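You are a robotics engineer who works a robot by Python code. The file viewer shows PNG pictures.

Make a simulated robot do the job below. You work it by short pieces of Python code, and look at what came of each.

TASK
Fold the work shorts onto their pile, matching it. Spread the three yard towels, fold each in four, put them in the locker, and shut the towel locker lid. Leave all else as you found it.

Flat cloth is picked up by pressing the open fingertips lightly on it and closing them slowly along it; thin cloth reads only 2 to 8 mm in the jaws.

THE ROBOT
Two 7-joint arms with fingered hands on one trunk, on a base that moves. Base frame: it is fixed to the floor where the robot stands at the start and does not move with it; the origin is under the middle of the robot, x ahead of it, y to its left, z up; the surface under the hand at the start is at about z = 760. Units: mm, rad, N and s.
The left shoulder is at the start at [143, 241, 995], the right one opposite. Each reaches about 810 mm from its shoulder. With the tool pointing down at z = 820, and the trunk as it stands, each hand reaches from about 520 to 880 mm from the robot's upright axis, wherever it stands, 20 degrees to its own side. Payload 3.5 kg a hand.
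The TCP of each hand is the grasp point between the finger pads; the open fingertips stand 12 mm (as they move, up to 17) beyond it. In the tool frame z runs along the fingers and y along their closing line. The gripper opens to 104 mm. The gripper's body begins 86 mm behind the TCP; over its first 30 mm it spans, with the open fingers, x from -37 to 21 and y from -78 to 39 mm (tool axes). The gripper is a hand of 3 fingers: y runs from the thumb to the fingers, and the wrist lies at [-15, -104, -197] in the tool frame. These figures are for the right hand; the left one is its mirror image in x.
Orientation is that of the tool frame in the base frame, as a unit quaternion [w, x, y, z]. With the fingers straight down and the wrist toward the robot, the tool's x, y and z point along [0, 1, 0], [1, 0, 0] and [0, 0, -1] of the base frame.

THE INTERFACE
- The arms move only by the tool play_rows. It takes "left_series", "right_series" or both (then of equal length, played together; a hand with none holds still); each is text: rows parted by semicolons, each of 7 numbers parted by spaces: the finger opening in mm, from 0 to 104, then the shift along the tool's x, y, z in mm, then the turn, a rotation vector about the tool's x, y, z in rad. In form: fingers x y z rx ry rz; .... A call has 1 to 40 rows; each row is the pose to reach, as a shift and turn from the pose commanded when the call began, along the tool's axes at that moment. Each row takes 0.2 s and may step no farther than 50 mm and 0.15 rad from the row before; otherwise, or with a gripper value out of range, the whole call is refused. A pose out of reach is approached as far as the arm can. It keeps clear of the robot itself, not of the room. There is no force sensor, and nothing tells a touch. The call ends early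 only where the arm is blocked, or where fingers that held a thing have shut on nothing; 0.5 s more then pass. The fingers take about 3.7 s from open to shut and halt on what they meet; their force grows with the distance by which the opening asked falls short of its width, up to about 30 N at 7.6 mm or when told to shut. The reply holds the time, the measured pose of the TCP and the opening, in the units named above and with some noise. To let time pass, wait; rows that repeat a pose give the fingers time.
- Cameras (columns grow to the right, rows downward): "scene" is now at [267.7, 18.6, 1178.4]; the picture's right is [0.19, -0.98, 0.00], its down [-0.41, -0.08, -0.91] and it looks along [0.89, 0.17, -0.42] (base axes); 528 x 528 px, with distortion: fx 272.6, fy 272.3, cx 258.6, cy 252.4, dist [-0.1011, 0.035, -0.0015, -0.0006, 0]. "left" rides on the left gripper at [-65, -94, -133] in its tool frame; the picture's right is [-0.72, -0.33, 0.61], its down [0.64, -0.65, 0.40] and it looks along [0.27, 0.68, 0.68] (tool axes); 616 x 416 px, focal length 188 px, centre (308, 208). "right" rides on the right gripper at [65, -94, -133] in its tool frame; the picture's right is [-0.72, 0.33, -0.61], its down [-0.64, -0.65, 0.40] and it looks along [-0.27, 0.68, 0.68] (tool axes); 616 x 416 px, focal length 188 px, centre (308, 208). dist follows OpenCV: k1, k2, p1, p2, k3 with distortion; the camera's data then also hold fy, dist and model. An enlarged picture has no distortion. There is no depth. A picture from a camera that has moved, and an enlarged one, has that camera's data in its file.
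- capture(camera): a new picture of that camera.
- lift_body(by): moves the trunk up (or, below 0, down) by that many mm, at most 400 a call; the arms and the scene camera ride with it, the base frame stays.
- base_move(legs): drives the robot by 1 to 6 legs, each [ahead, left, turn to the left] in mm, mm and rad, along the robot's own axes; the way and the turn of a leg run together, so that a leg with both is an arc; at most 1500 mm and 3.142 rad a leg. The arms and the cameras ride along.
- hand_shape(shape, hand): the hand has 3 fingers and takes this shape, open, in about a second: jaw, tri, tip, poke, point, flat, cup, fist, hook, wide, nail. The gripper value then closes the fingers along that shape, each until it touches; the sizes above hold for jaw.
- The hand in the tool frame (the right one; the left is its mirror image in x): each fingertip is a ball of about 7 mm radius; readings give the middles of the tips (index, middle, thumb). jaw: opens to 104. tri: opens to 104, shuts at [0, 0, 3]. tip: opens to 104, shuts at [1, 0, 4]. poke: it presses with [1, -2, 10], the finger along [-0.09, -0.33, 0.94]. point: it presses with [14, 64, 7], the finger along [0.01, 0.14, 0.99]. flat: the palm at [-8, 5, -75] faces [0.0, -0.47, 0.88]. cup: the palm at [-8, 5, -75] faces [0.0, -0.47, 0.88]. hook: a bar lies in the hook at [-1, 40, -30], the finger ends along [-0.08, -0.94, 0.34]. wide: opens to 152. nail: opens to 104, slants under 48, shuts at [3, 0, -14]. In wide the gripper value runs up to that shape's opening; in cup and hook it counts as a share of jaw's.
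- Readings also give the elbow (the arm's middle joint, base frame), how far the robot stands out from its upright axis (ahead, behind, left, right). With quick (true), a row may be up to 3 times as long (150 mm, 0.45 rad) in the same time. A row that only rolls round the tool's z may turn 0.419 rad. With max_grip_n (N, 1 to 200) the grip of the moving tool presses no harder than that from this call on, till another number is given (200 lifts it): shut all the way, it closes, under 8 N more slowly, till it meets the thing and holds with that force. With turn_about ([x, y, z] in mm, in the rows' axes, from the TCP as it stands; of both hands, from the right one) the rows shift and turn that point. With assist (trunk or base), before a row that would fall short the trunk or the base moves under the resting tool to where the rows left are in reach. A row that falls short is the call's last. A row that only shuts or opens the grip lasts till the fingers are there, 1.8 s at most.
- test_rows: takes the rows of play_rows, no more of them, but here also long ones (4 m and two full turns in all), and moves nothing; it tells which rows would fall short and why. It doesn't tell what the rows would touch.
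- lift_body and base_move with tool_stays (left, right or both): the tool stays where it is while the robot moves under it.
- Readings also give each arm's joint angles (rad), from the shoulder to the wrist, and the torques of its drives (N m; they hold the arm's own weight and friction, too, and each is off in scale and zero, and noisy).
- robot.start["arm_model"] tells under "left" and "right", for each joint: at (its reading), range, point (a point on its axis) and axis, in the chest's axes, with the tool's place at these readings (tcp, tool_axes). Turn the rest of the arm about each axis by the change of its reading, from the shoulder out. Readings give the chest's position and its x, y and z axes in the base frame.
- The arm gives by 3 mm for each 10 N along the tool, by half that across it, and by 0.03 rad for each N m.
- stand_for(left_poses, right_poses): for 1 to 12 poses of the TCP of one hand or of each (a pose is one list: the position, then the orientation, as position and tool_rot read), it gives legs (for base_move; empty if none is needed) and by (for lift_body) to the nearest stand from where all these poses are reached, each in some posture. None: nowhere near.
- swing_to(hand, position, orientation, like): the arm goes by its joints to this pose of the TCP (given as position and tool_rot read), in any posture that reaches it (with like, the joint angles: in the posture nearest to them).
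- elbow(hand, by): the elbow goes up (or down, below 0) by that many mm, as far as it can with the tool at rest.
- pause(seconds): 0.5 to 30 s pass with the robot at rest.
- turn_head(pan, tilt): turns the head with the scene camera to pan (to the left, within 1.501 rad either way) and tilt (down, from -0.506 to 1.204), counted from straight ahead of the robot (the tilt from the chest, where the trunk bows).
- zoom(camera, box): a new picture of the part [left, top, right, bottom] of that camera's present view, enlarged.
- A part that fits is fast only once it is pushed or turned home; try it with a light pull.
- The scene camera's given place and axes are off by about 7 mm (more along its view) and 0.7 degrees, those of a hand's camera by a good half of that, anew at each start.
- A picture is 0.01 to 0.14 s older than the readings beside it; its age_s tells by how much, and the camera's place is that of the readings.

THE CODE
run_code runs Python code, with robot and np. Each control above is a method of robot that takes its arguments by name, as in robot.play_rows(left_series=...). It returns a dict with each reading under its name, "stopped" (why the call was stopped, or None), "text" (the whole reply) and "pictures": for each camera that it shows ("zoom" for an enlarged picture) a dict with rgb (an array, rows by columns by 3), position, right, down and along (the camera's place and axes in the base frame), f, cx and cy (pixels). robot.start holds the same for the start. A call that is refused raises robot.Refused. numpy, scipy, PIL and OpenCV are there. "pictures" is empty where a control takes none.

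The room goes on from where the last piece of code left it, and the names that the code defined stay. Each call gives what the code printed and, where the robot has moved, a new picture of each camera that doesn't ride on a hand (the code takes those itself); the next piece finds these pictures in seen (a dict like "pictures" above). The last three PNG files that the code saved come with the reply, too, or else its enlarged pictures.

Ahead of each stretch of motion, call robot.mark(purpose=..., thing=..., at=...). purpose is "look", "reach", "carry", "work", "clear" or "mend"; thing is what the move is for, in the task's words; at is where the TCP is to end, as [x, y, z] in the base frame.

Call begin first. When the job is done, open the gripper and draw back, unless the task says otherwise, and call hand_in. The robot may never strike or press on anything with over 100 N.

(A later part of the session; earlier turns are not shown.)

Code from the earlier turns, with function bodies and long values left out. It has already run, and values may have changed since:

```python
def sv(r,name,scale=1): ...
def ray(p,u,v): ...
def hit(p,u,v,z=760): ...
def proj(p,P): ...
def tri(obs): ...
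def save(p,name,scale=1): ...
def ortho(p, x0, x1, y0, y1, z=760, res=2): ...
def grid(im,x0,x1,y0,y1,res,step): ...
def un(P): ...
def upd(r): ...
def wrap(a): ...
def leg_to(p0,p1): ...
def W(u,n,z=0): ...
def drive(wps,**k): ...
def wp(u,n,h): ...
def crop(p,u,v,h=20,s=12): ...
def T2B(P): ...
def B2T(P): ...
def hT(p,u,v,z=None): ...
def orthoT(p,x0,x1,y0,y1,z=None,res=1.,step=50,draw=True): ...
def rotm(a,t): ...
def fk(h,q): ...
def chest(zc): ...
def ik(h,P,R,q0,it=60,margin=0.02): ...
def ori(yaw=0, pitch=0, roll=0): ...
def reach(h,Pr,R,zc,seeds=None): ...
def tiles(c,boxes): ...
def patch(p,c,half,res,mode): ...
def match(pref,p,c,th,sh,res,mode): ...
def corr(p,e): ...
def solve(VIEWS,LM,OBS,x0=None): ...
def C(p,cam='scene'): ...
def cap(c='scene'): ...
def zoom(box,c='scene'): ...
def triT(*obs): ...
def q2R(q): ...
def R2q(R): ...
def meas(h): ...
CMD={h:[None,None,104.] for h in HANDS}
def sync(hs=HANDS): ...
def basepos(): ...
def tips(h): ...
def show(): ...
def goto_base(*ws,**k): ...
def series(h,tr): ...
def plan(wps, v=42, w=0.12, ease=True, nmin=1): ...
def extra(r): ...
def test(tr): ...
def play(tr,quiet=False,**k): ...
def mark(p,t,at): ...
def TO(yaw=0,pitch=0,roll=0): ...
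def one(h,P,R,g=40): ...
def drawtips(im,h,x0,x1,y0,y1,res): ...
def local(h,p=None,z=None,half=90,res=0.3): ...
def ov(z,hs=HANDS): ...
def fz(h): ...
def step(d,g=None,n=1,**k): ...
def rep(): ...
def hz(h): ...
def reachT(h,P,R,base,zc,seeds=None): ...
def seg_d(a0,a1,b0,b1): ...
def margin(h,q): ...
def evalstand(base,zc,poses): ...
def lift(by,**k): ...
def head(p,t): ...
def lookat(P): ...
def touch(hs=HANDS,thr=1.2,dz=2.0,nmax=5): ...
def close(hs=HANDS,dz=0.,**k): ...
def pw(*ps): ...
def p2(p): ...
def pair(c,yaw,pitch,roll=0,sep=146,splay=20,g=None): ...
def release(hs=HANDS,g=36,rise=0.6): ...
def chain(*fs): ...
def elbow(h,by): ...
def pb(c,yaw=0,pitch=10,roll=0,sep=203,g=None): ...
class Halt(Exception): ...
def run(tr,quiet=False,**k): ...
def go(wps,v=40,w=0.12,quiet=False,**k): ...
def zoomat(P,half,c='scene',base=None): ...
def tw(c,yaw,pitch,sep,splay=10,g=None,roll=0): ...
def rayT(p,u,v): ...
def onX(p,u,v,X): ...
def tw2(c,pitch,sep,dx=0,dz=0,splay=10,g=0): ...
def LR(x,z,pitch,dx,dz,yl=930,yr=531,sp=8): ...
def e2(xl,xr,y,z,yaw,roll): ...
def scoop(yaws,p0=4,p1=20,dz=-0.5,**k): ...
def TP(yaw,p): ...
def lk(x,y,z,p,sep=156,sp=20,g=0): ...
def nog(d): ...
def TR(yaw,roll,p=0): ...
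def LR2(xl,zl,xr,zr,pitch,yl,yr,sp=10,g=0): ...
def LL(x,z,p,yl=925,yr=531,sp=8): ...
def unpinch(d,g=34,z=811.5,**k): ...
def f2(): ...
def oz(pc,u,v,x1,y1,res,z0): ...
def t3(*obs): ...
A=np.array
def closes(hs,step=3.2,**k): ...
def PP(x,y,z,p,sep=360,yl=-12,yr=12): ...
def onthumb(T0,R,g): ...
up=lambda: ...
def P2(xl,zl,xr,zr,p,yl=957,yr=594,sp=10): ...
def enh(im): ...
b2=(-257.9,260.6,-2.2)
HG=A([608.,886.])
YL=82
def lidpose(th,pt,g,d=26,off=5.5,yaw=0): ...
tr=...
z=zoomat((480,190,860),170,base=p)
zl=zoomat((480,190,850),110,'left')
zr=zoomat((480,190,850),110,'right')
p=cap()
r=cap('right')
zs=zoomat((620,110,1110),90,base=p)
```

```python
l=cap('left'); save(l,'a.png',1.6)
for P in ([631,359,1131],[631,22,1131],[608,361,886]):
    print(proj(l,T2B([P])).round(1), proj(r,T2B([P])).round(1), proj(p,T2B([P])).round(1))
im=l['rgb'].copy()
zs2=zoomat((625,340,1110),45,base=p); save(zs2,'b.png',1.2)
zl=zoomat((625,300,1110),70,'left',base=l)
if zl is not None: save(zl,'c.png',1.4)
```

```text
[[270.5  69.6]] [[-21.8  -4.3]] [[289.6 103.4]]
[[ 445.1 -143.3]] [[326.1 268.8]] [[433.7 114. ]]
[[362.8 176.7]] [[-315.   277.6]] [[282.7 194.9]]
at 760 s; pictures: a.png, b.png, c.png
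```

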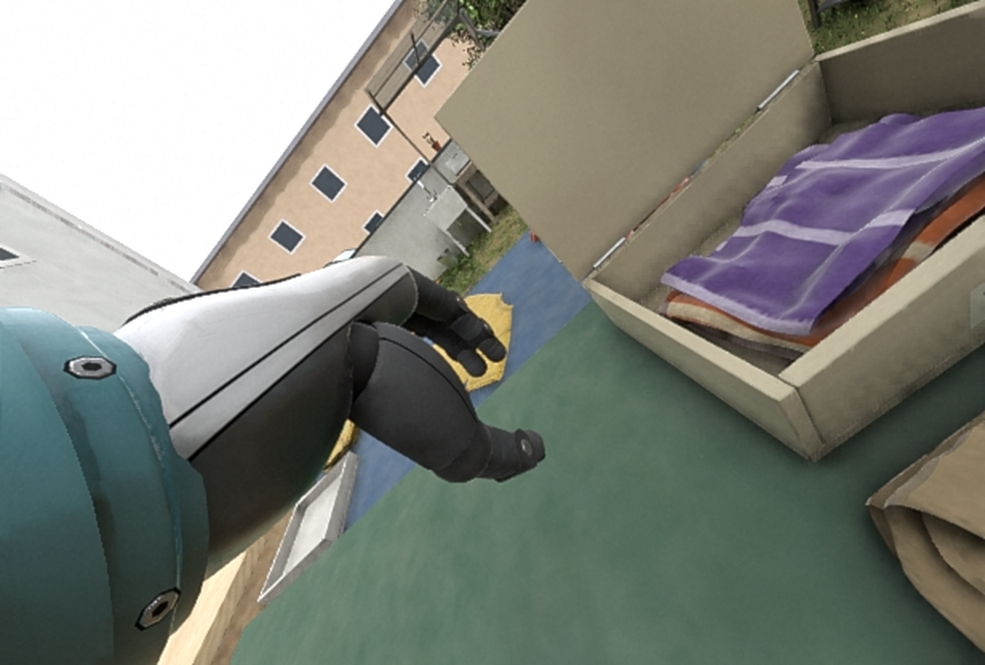

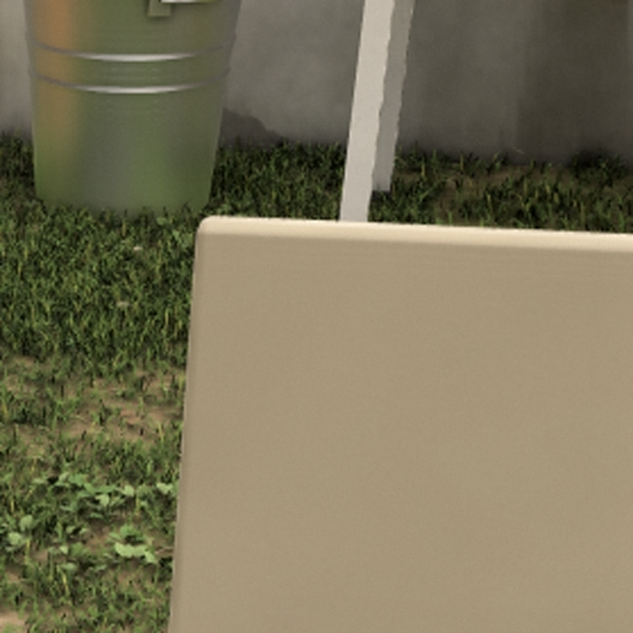

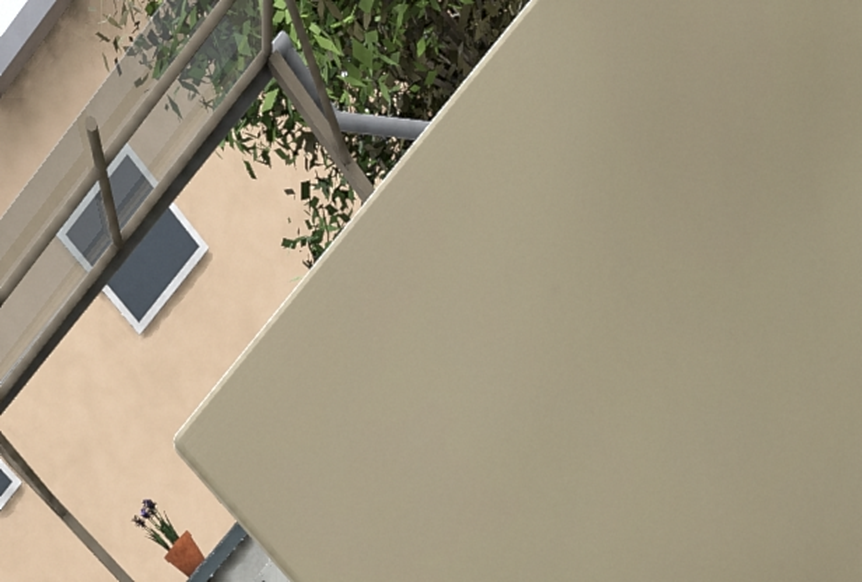

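```python
print(t3((zs2,204,230,1.2),(zl,179,440,1.4)))
print(t3((zs,667,357,1.5),(r,528.4,432.9,1.6)))
# the top edge as the meeting line of the left and right cameras' sight planes
def pl(c,a,b_,s):
    d1=ray(c,(a[0]+.5)/s-.5,(a[1]+.5)/s-.5); d2=ray(c,(b_[0]+.5)/s-.5,(b_[1]+.5)/s-.5); n=np.cross(d1,d2); return n/np.linalg.norm(n),A(c['position'])
n1,o1=pl(zl,(179,440),(530,5),1.4); n2,o2=pl(r,(0,24),(508,419),1.6)
for Y in (82,200,350):
    p0_=T2B([0,Y,0]); ex=T2B([1,Y,0])-p0_; ez=A([0,0,1.])
    s=np.linalg.solve([[n1@ex,n1@ez],[n2@ex,n2@ez]],[n1@(o1-p0_),n2@(o2-p0_)]); print(Y,s.round(1))
```

```text
(array([ 635.6,  359.9, 1127.7]), array([ 1.5,  1.5, -1. ,  0.1]))
(array([ 632.7,   15.2, 1130.1]), array([ 1.5, -4.5, -0.9,  1.3]))
82 [ 634.8 1130. ]
200 [ 636.4 1129. ]
350 [ 638.5 1127.8]
at 760 s; pictures: none, as the robot has not moved
```

```python
P0,R0,_=lidpose(-6.3,42,50)
t1=lambda:plan({'right':[((628,YL,1142),R0,50),((636,YL,1128),R0,50),(P0,R0,50)]},v=18)
def t2():
    ths=[-5,-3,0,4,9,15,21,26,29,30]; gs=[45,40,35,30,30,30,30,30,30,30]
    return {'right':[lidpose(t,42,g) for t,g in zip(ths,gs)]}
run(t1(),quiet=True)
save(hz('right'),'a.png',1.3)
mark('work','towel locker lid (shut)',lidpose(85,42,30)[0])
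run(t2())
p=cap(); save(zoomat((520,150,1030),200,base=p),'b.png',1.5); save(np.hstack([cap('left')['rgb'],cap('right')['rgb']]),'c.png',1.3)
```

```text
left [ 394.8  470.5 1000.5] err [ 0.1  0.4 -0.2] rot [-0.1  0.1 -0. ] grip 47.4 tipz [1006.2 1006.   987.1] elb [  26.  680. 1100.] q [ 1.53  0.49 -1.23  1.53  0.73 -1.05  0.78]
right [ 499.7   82.3 1081.5] err [-0.7  0.3 -0.4] rot [ 0.  -0.1 -0.2] grip 31.8 tipz [1093.6 1093.5 1062.6] elb [ 110. -146. 1170.] q [ 1.87  0.94 -1.71  1.73  0.26 -0.98  1.51]
base [-255.1  258.2   10.9] chest 1153.6 t 764.2
at 764 s; pictures: scene, a.png, b.png, c.png
```

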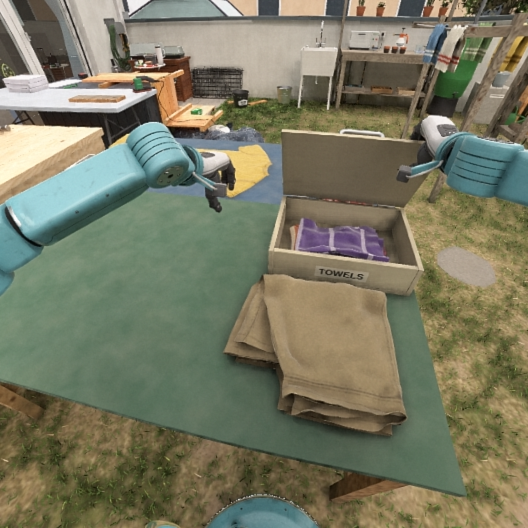

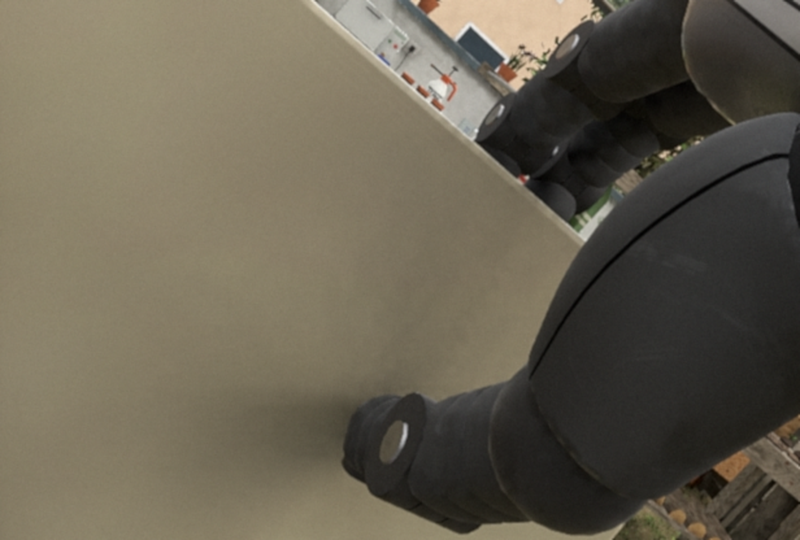

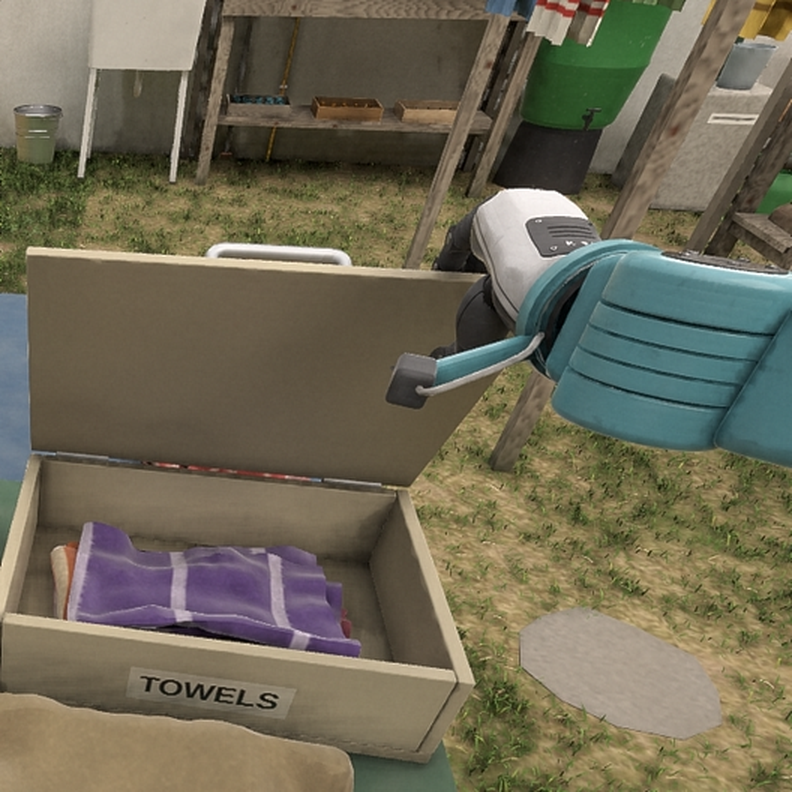

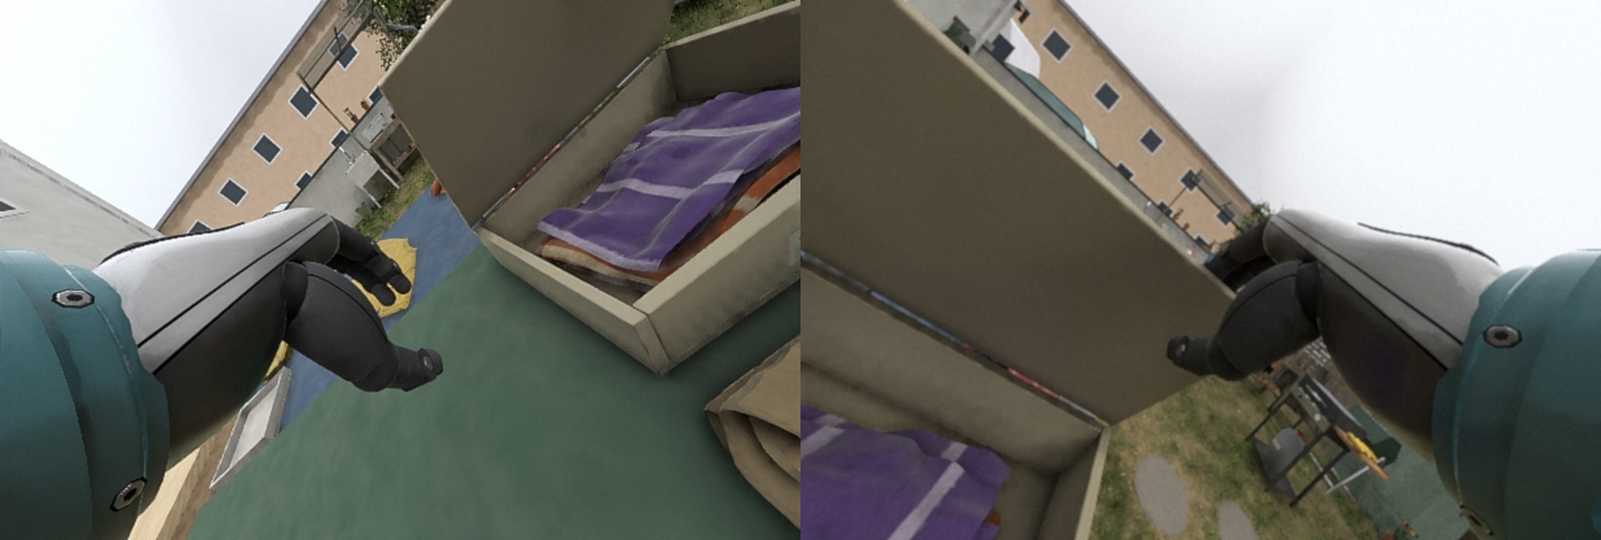

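```python
import inspect
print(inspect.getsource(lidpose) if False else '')
for t in (30,45,60,75,84):
    print(t, np.round(lidpose(t,42,30)[0],1))
print(CMD)
p=cap('scene'); save(p['rgb'],'s0.png',2)
q=cap('right'); save(q['rgb'],'r0.png',2)
l=cap('left'); save(l['rgb'],'l0.png',2)
```

```text
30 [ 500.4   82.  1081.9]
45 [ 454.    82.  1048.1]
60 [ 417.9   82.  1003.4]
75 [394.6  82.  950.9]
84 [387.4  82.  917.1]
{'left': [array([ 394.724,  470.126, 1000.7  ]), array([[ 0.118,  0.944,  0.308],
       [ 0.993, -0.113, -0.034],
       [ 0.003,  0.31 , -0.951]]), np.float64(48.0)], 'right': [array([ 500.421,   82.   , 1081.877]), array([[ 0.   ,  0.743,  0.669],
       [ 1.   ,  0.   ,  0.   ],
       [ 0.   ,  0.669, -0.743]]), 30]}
at 764 s; pictures: s0.png, r0.png, l0.png
```

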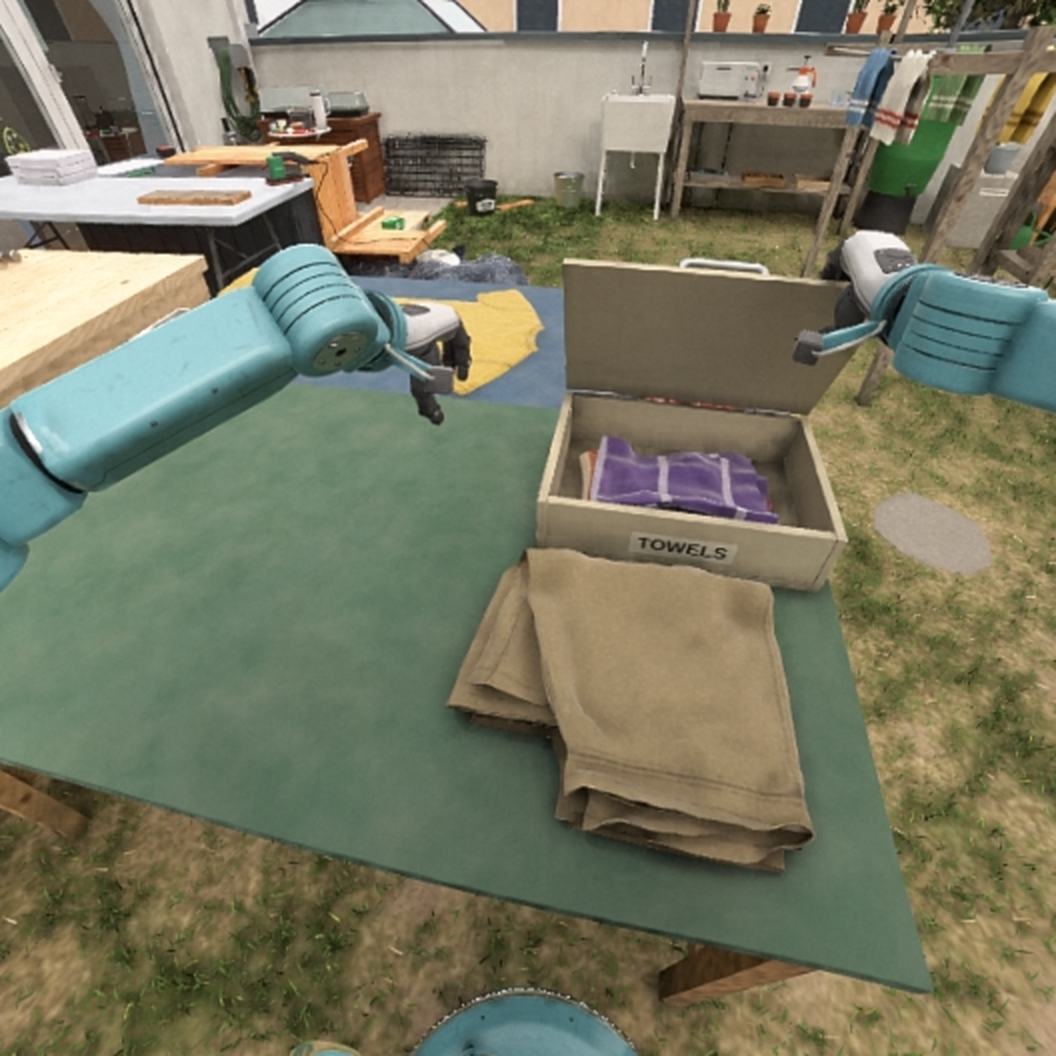

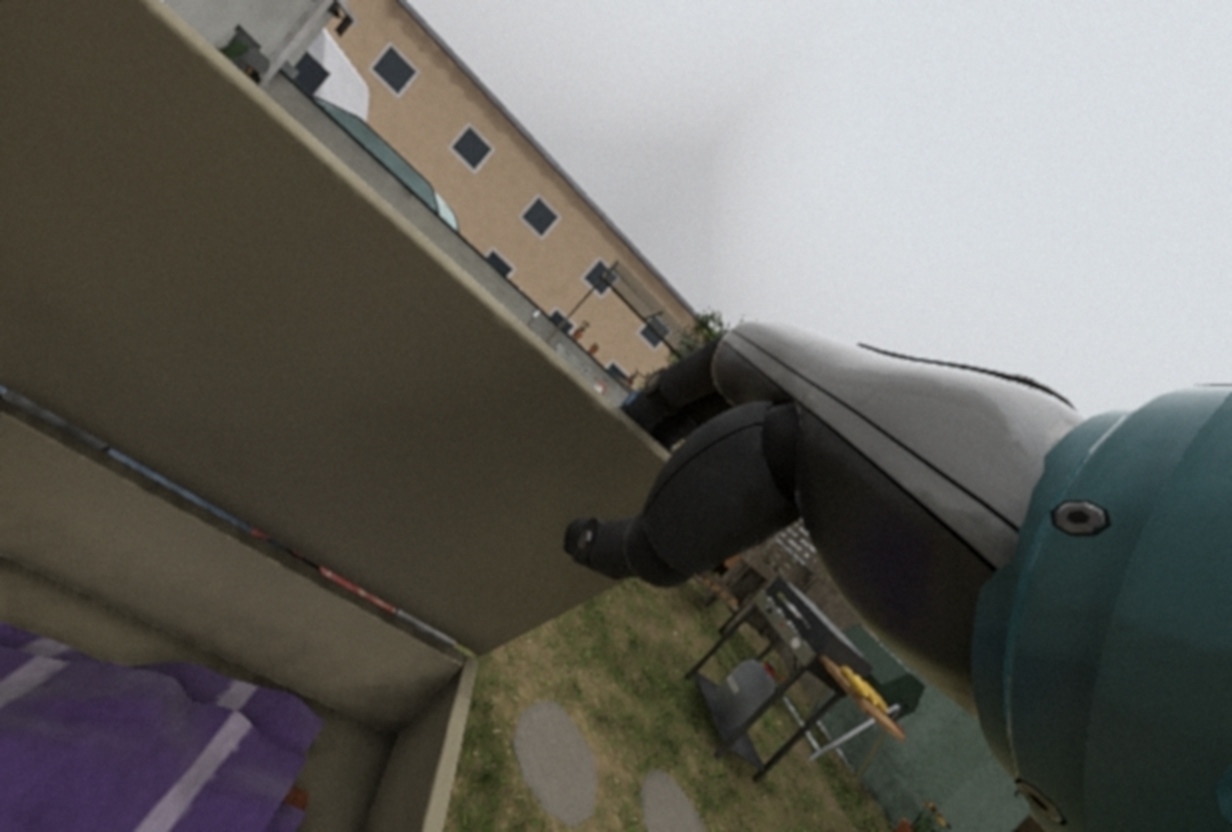

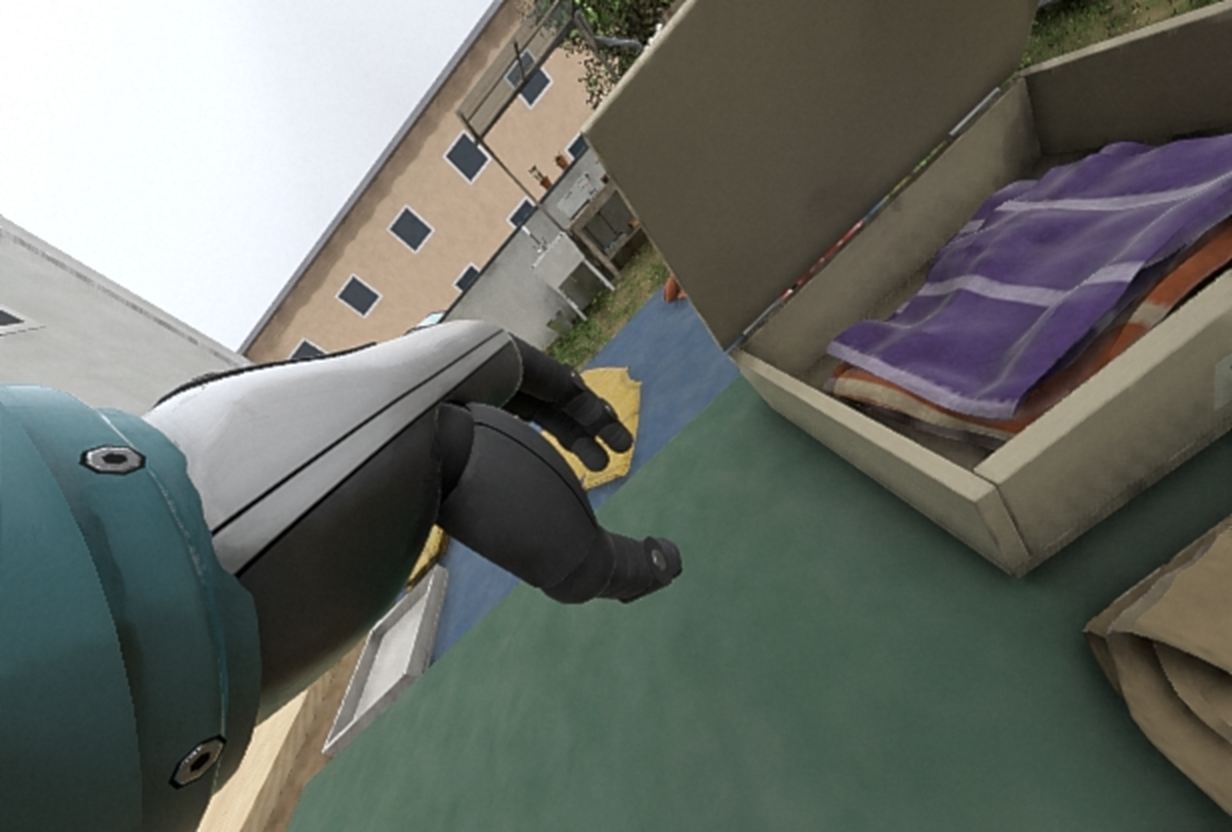

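```python
mark('work','towel locker lid',lidpose(72,42,30)[0])
def f():
    run({'right':[lidpose(t,42,30) for t in (36,42,48,54,60,66,72)]})
chain(f)
p=cap('scene'); save(p['rgb'],'s0.png',2)
q=cap('right'); save(q['rgb'],'r0.png',2)
l=cap('left'); save(l['rgb'],'l0.png',2)
```

```text
left [ 394.5  470.3 1001.1] err [-0.2  0.1  0.4] rot [-0.1 -0.  -0. ] grip 47.4 tipz [1006.8 1006.6  987.7] elb [  26.  680. 1100.] q [ 1.53  0.49 -1.23  1.53  0.73 -1.05  0.78]
right [396.7  81.8 961.3] err [-1.4 -0.2 -0.5] rot [ 0.2 -0.2 -0.2] grip 30.6 tipz [973.4 972.4 942.4] elb [  81. -177. 1122.] q [ 1.62  1.08 -1.83  2.11 -0.14 -1.23  1.81]
base [-255.1  258.2   10.9] chest 1153.4 t 766.1
Traceback (most recent call last):
  File "code273", line 4, in <module>
    chain(f)
    ~~~~~^^^
  File "code58", line 8, in chain
    t=f();n=len(next(iter(t.values())))
                          ^^^^^^^^
AttributeError: 'NoneType' object has no attribute 'values'
at 766 s; pictures: scene
```

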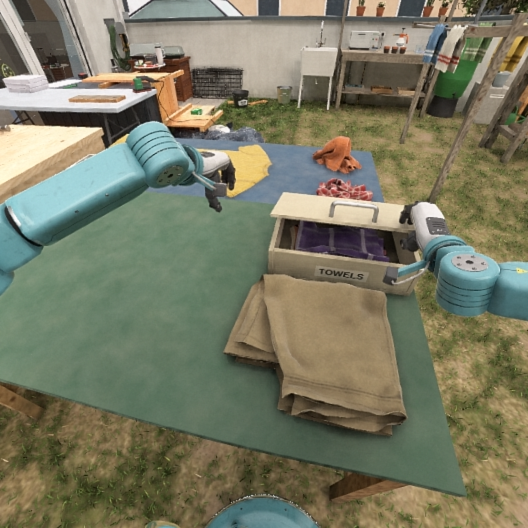

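```python
z=robot.zoom(camera='scene',box=[250,120,440,310])['pictures']['zoom']; save(z['rgb'],'z0.png',2 if z['rgb'].shape[0]<600 else 1)
q=cap('right'); save(q['rgb'],'r0.png',2)
l=cap('left'); save(l['rgb'],'l0.png',2)
```

```text
at 766 s; pictures: z0.png, r0.png, l0.png
```

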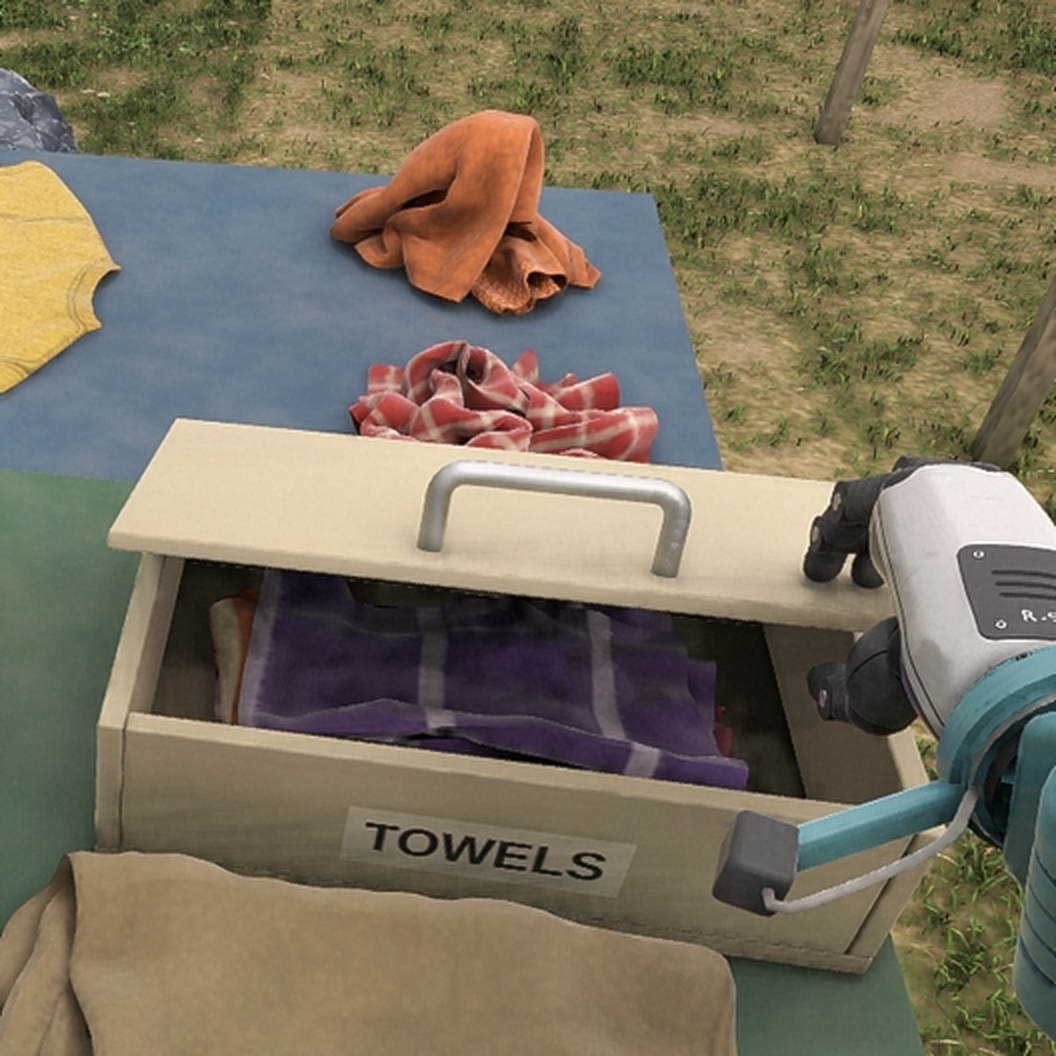

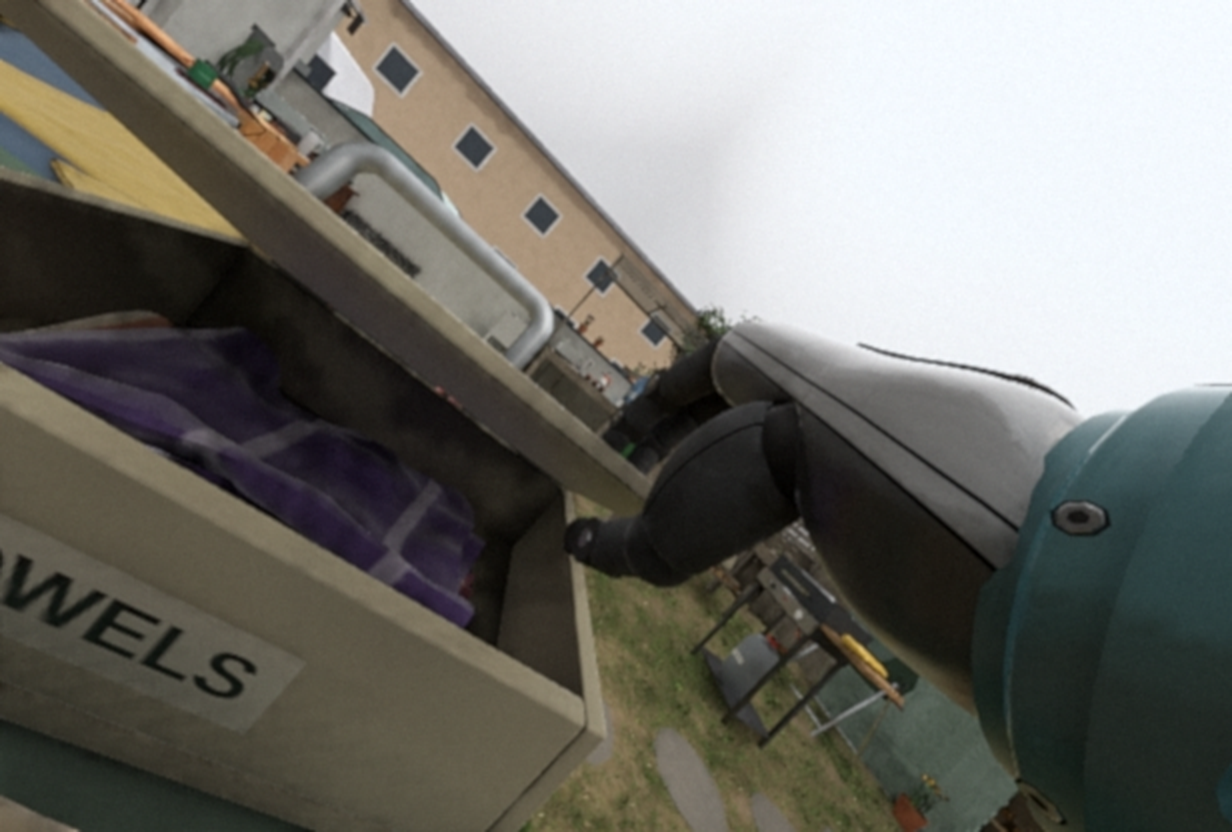

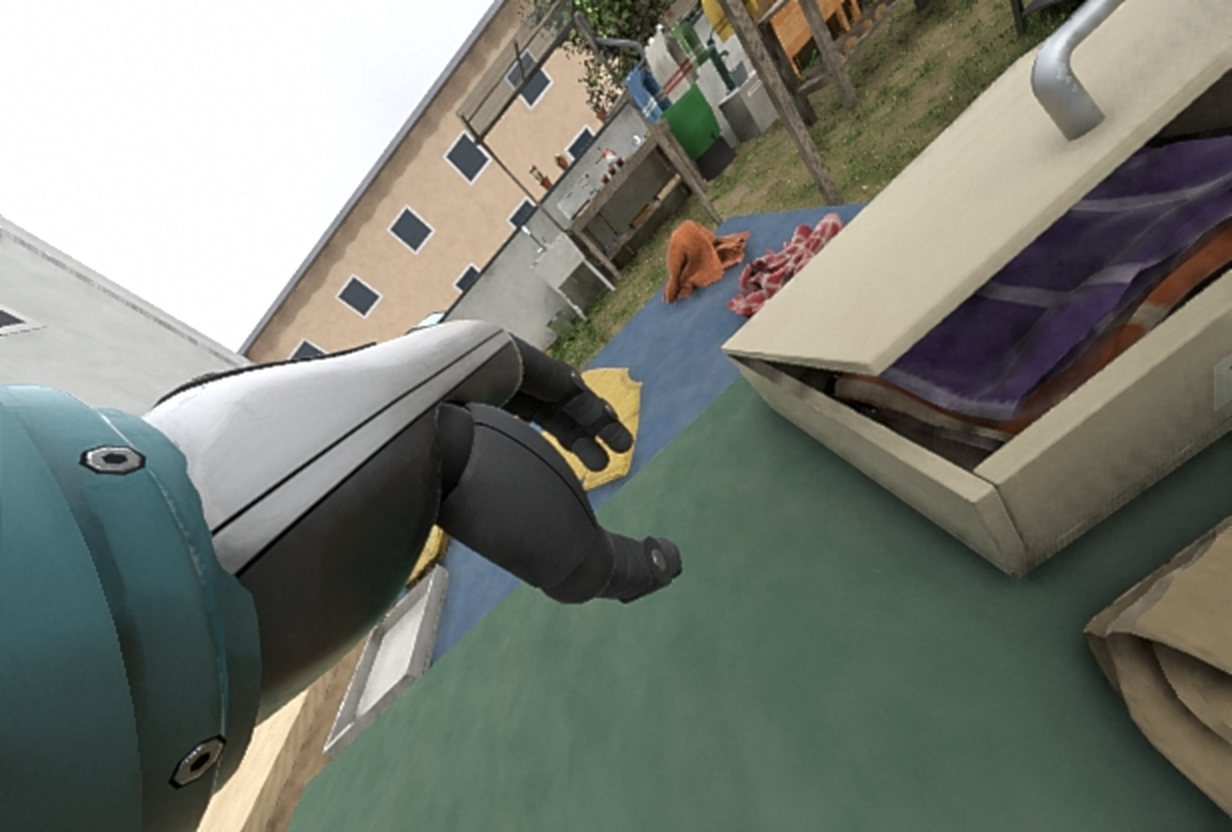

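```python
def tippose(al,s,pt,g,n=18):
    a=np.radians(al)
    F=A([608-s*np.cos(a)+n*np.sin(a),82,886+s*np.sin(a)+n*np.cos(a)])
    R=lidpose(72,pt,g)[1]
    P=F-R@A([0,7+g/2,4.3])
    th=P+R@A([0,-8-g/2,4])
    return (P,R,g),F,th
wp=[]
for al,s,pt,g in [(17,213,38,35),(14,215,34,40),(11,217,30,45),(8,218,27,48),(5,218,26,48),(2.5,218,26,48),(0.5,218,26,48)]:
    w,F,th=tippose(al,s,pt,g); wp.append(w); print(al,np.round(w[0]),np.round(F),np.round(th))
mark('work','towel locker lid',wp[-1][0])
run({'right':wp})
z=robot.zoom(camera='scene',box=[250,160,440,350])['pictures']['zoom']; save(z['rgb'],'z0.png',2 if z['rgb'].shape[0]<600 else 1)
q=cap('right'); save(q['rgb'],'r0.png',2)
l=cap('left'); save(l['rgb'],'l0.png',2)
```

```text
17 [388.  82. 954.] [410.  82. 965.] [370.  82. 935.]
14 [379.  82. 944.] [404.  82. 955.] [358.  82. 925.]
11 [371.  82. 934.] [398.  82. 945.] [346.  82. 915.]
8 [365.  82. 924.] [395.  82. 934.] [338.  82. 906.]
5 [363.  82. 913.] [392.  82. 923.] [336.  82. 896.]
2.5 [361.  82. 904.] [391.  82. 913.] [334.  82. 886.]
0.5 [360.  82. 896.] [390.  82. 906.] [333.  82. 879.]
left [ 394.6  470.4 1000.8] err [-0.1  0.3  0.1] rot [-0.1  0.1 -0. ] grip 47.4 tipz [1006.5 1006.3  987.4] elb [  27.  680. 1100.] q [ 1.53  0.49 -1.23  1.53  0.74 -1.05  0.78]
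right [359.6  82.4 896.1] err [-0.8  0.4 -0.1] rot [-0.  -0.1 -0.2] grip 48.6 tipz [907.5 907.  880.3] elb [  81. -177. 1119.] q [ 1.61  1.08 -1.86  2.13  0.11 -1.19  1.74]
base [-255.1  258.2   10.9] chest 1153.0 t 768.0
at 768 s; pictures: scene, z0.png, r0.png, l0.png
```

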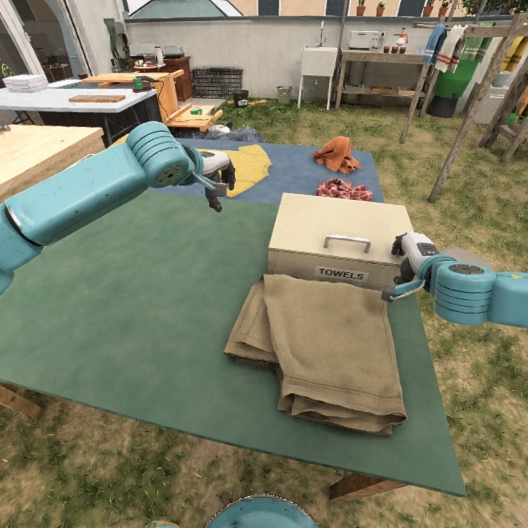

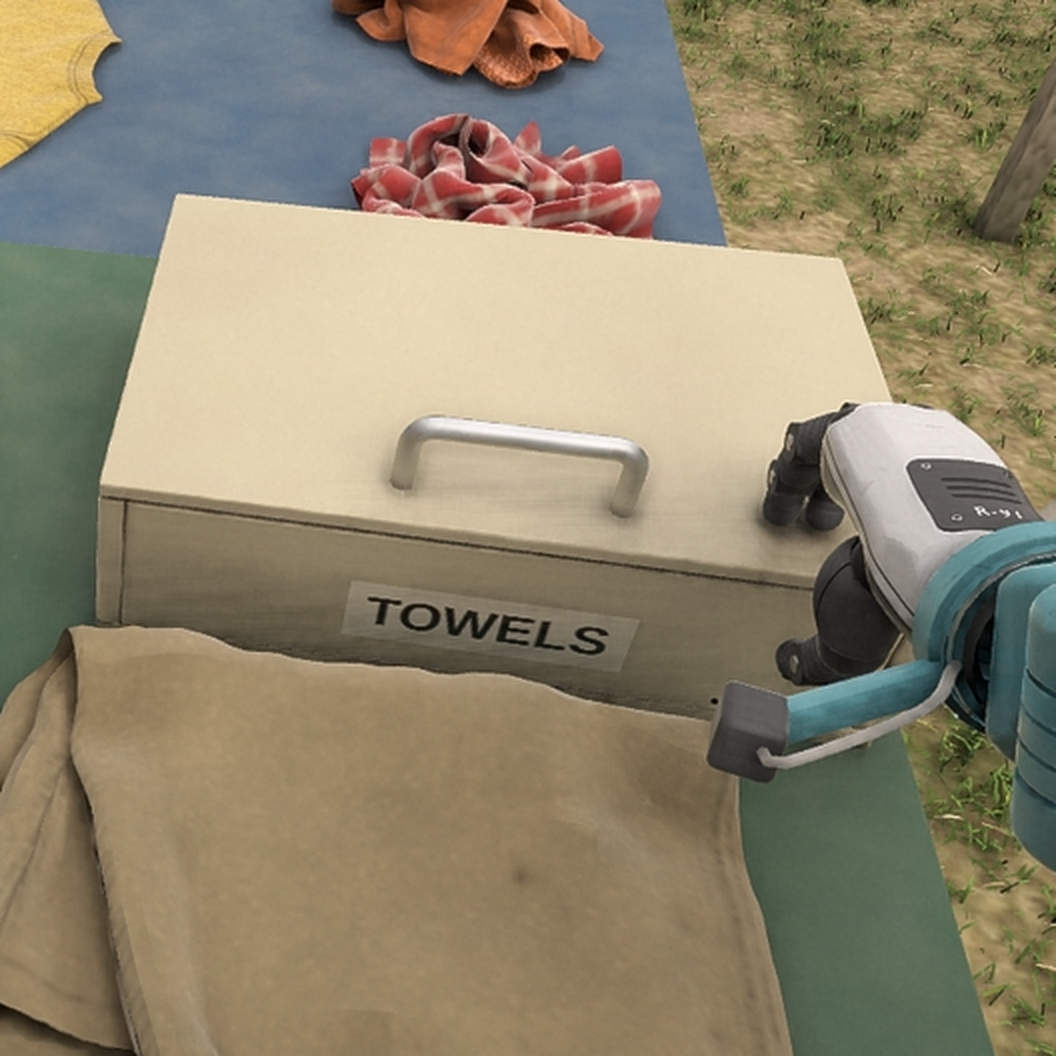

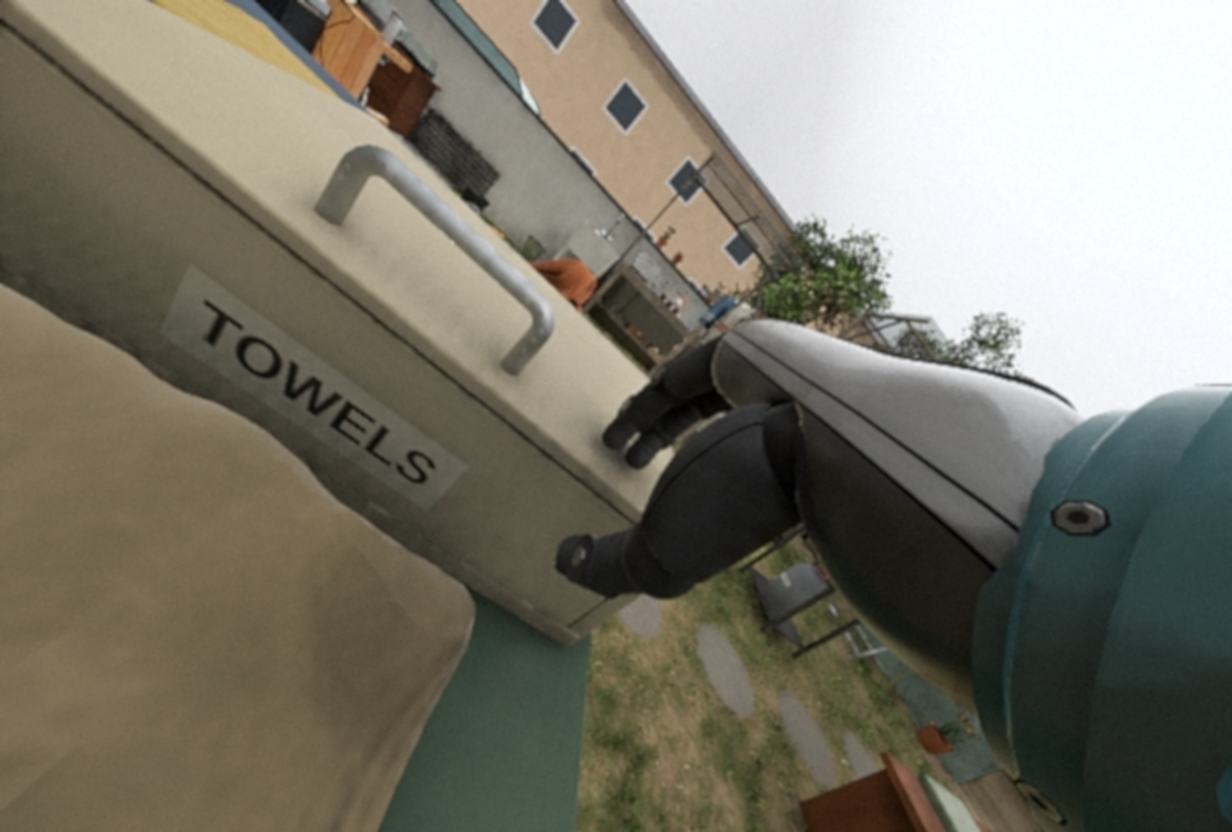

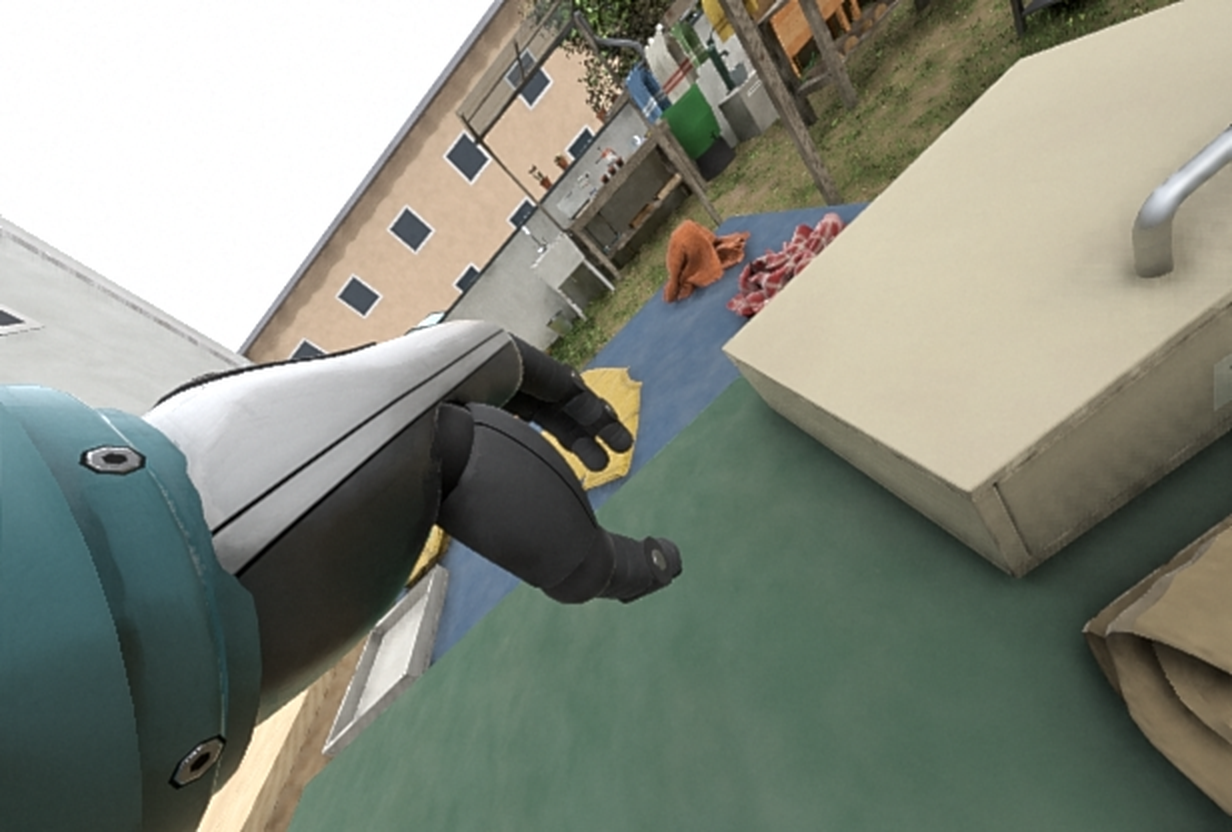

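```python
z=robot.zoom(camera='left',box=[440,200,560,300])['pictures']['zoom']; save(z['rgb'],'z0.png',2 if z['rgb'].shape[1]<700 else 1)
z=robot.zoom(camera='right',box=[230,170,350,290])['pictures']['zoom']; save(z['rgb'],'z1.png',2 if z['rgb'].shape[1]<700 else 1)
z=robot.zoom(camera='scene',box=[255,225,335,305])['pictures']['zoom']; save(z['rgb'],'z2.png',2 if z['rgb'].shape[1]<700 else 1)
```

```text
at 768 s; pictures: z0.png, z1.png, z2.png
```

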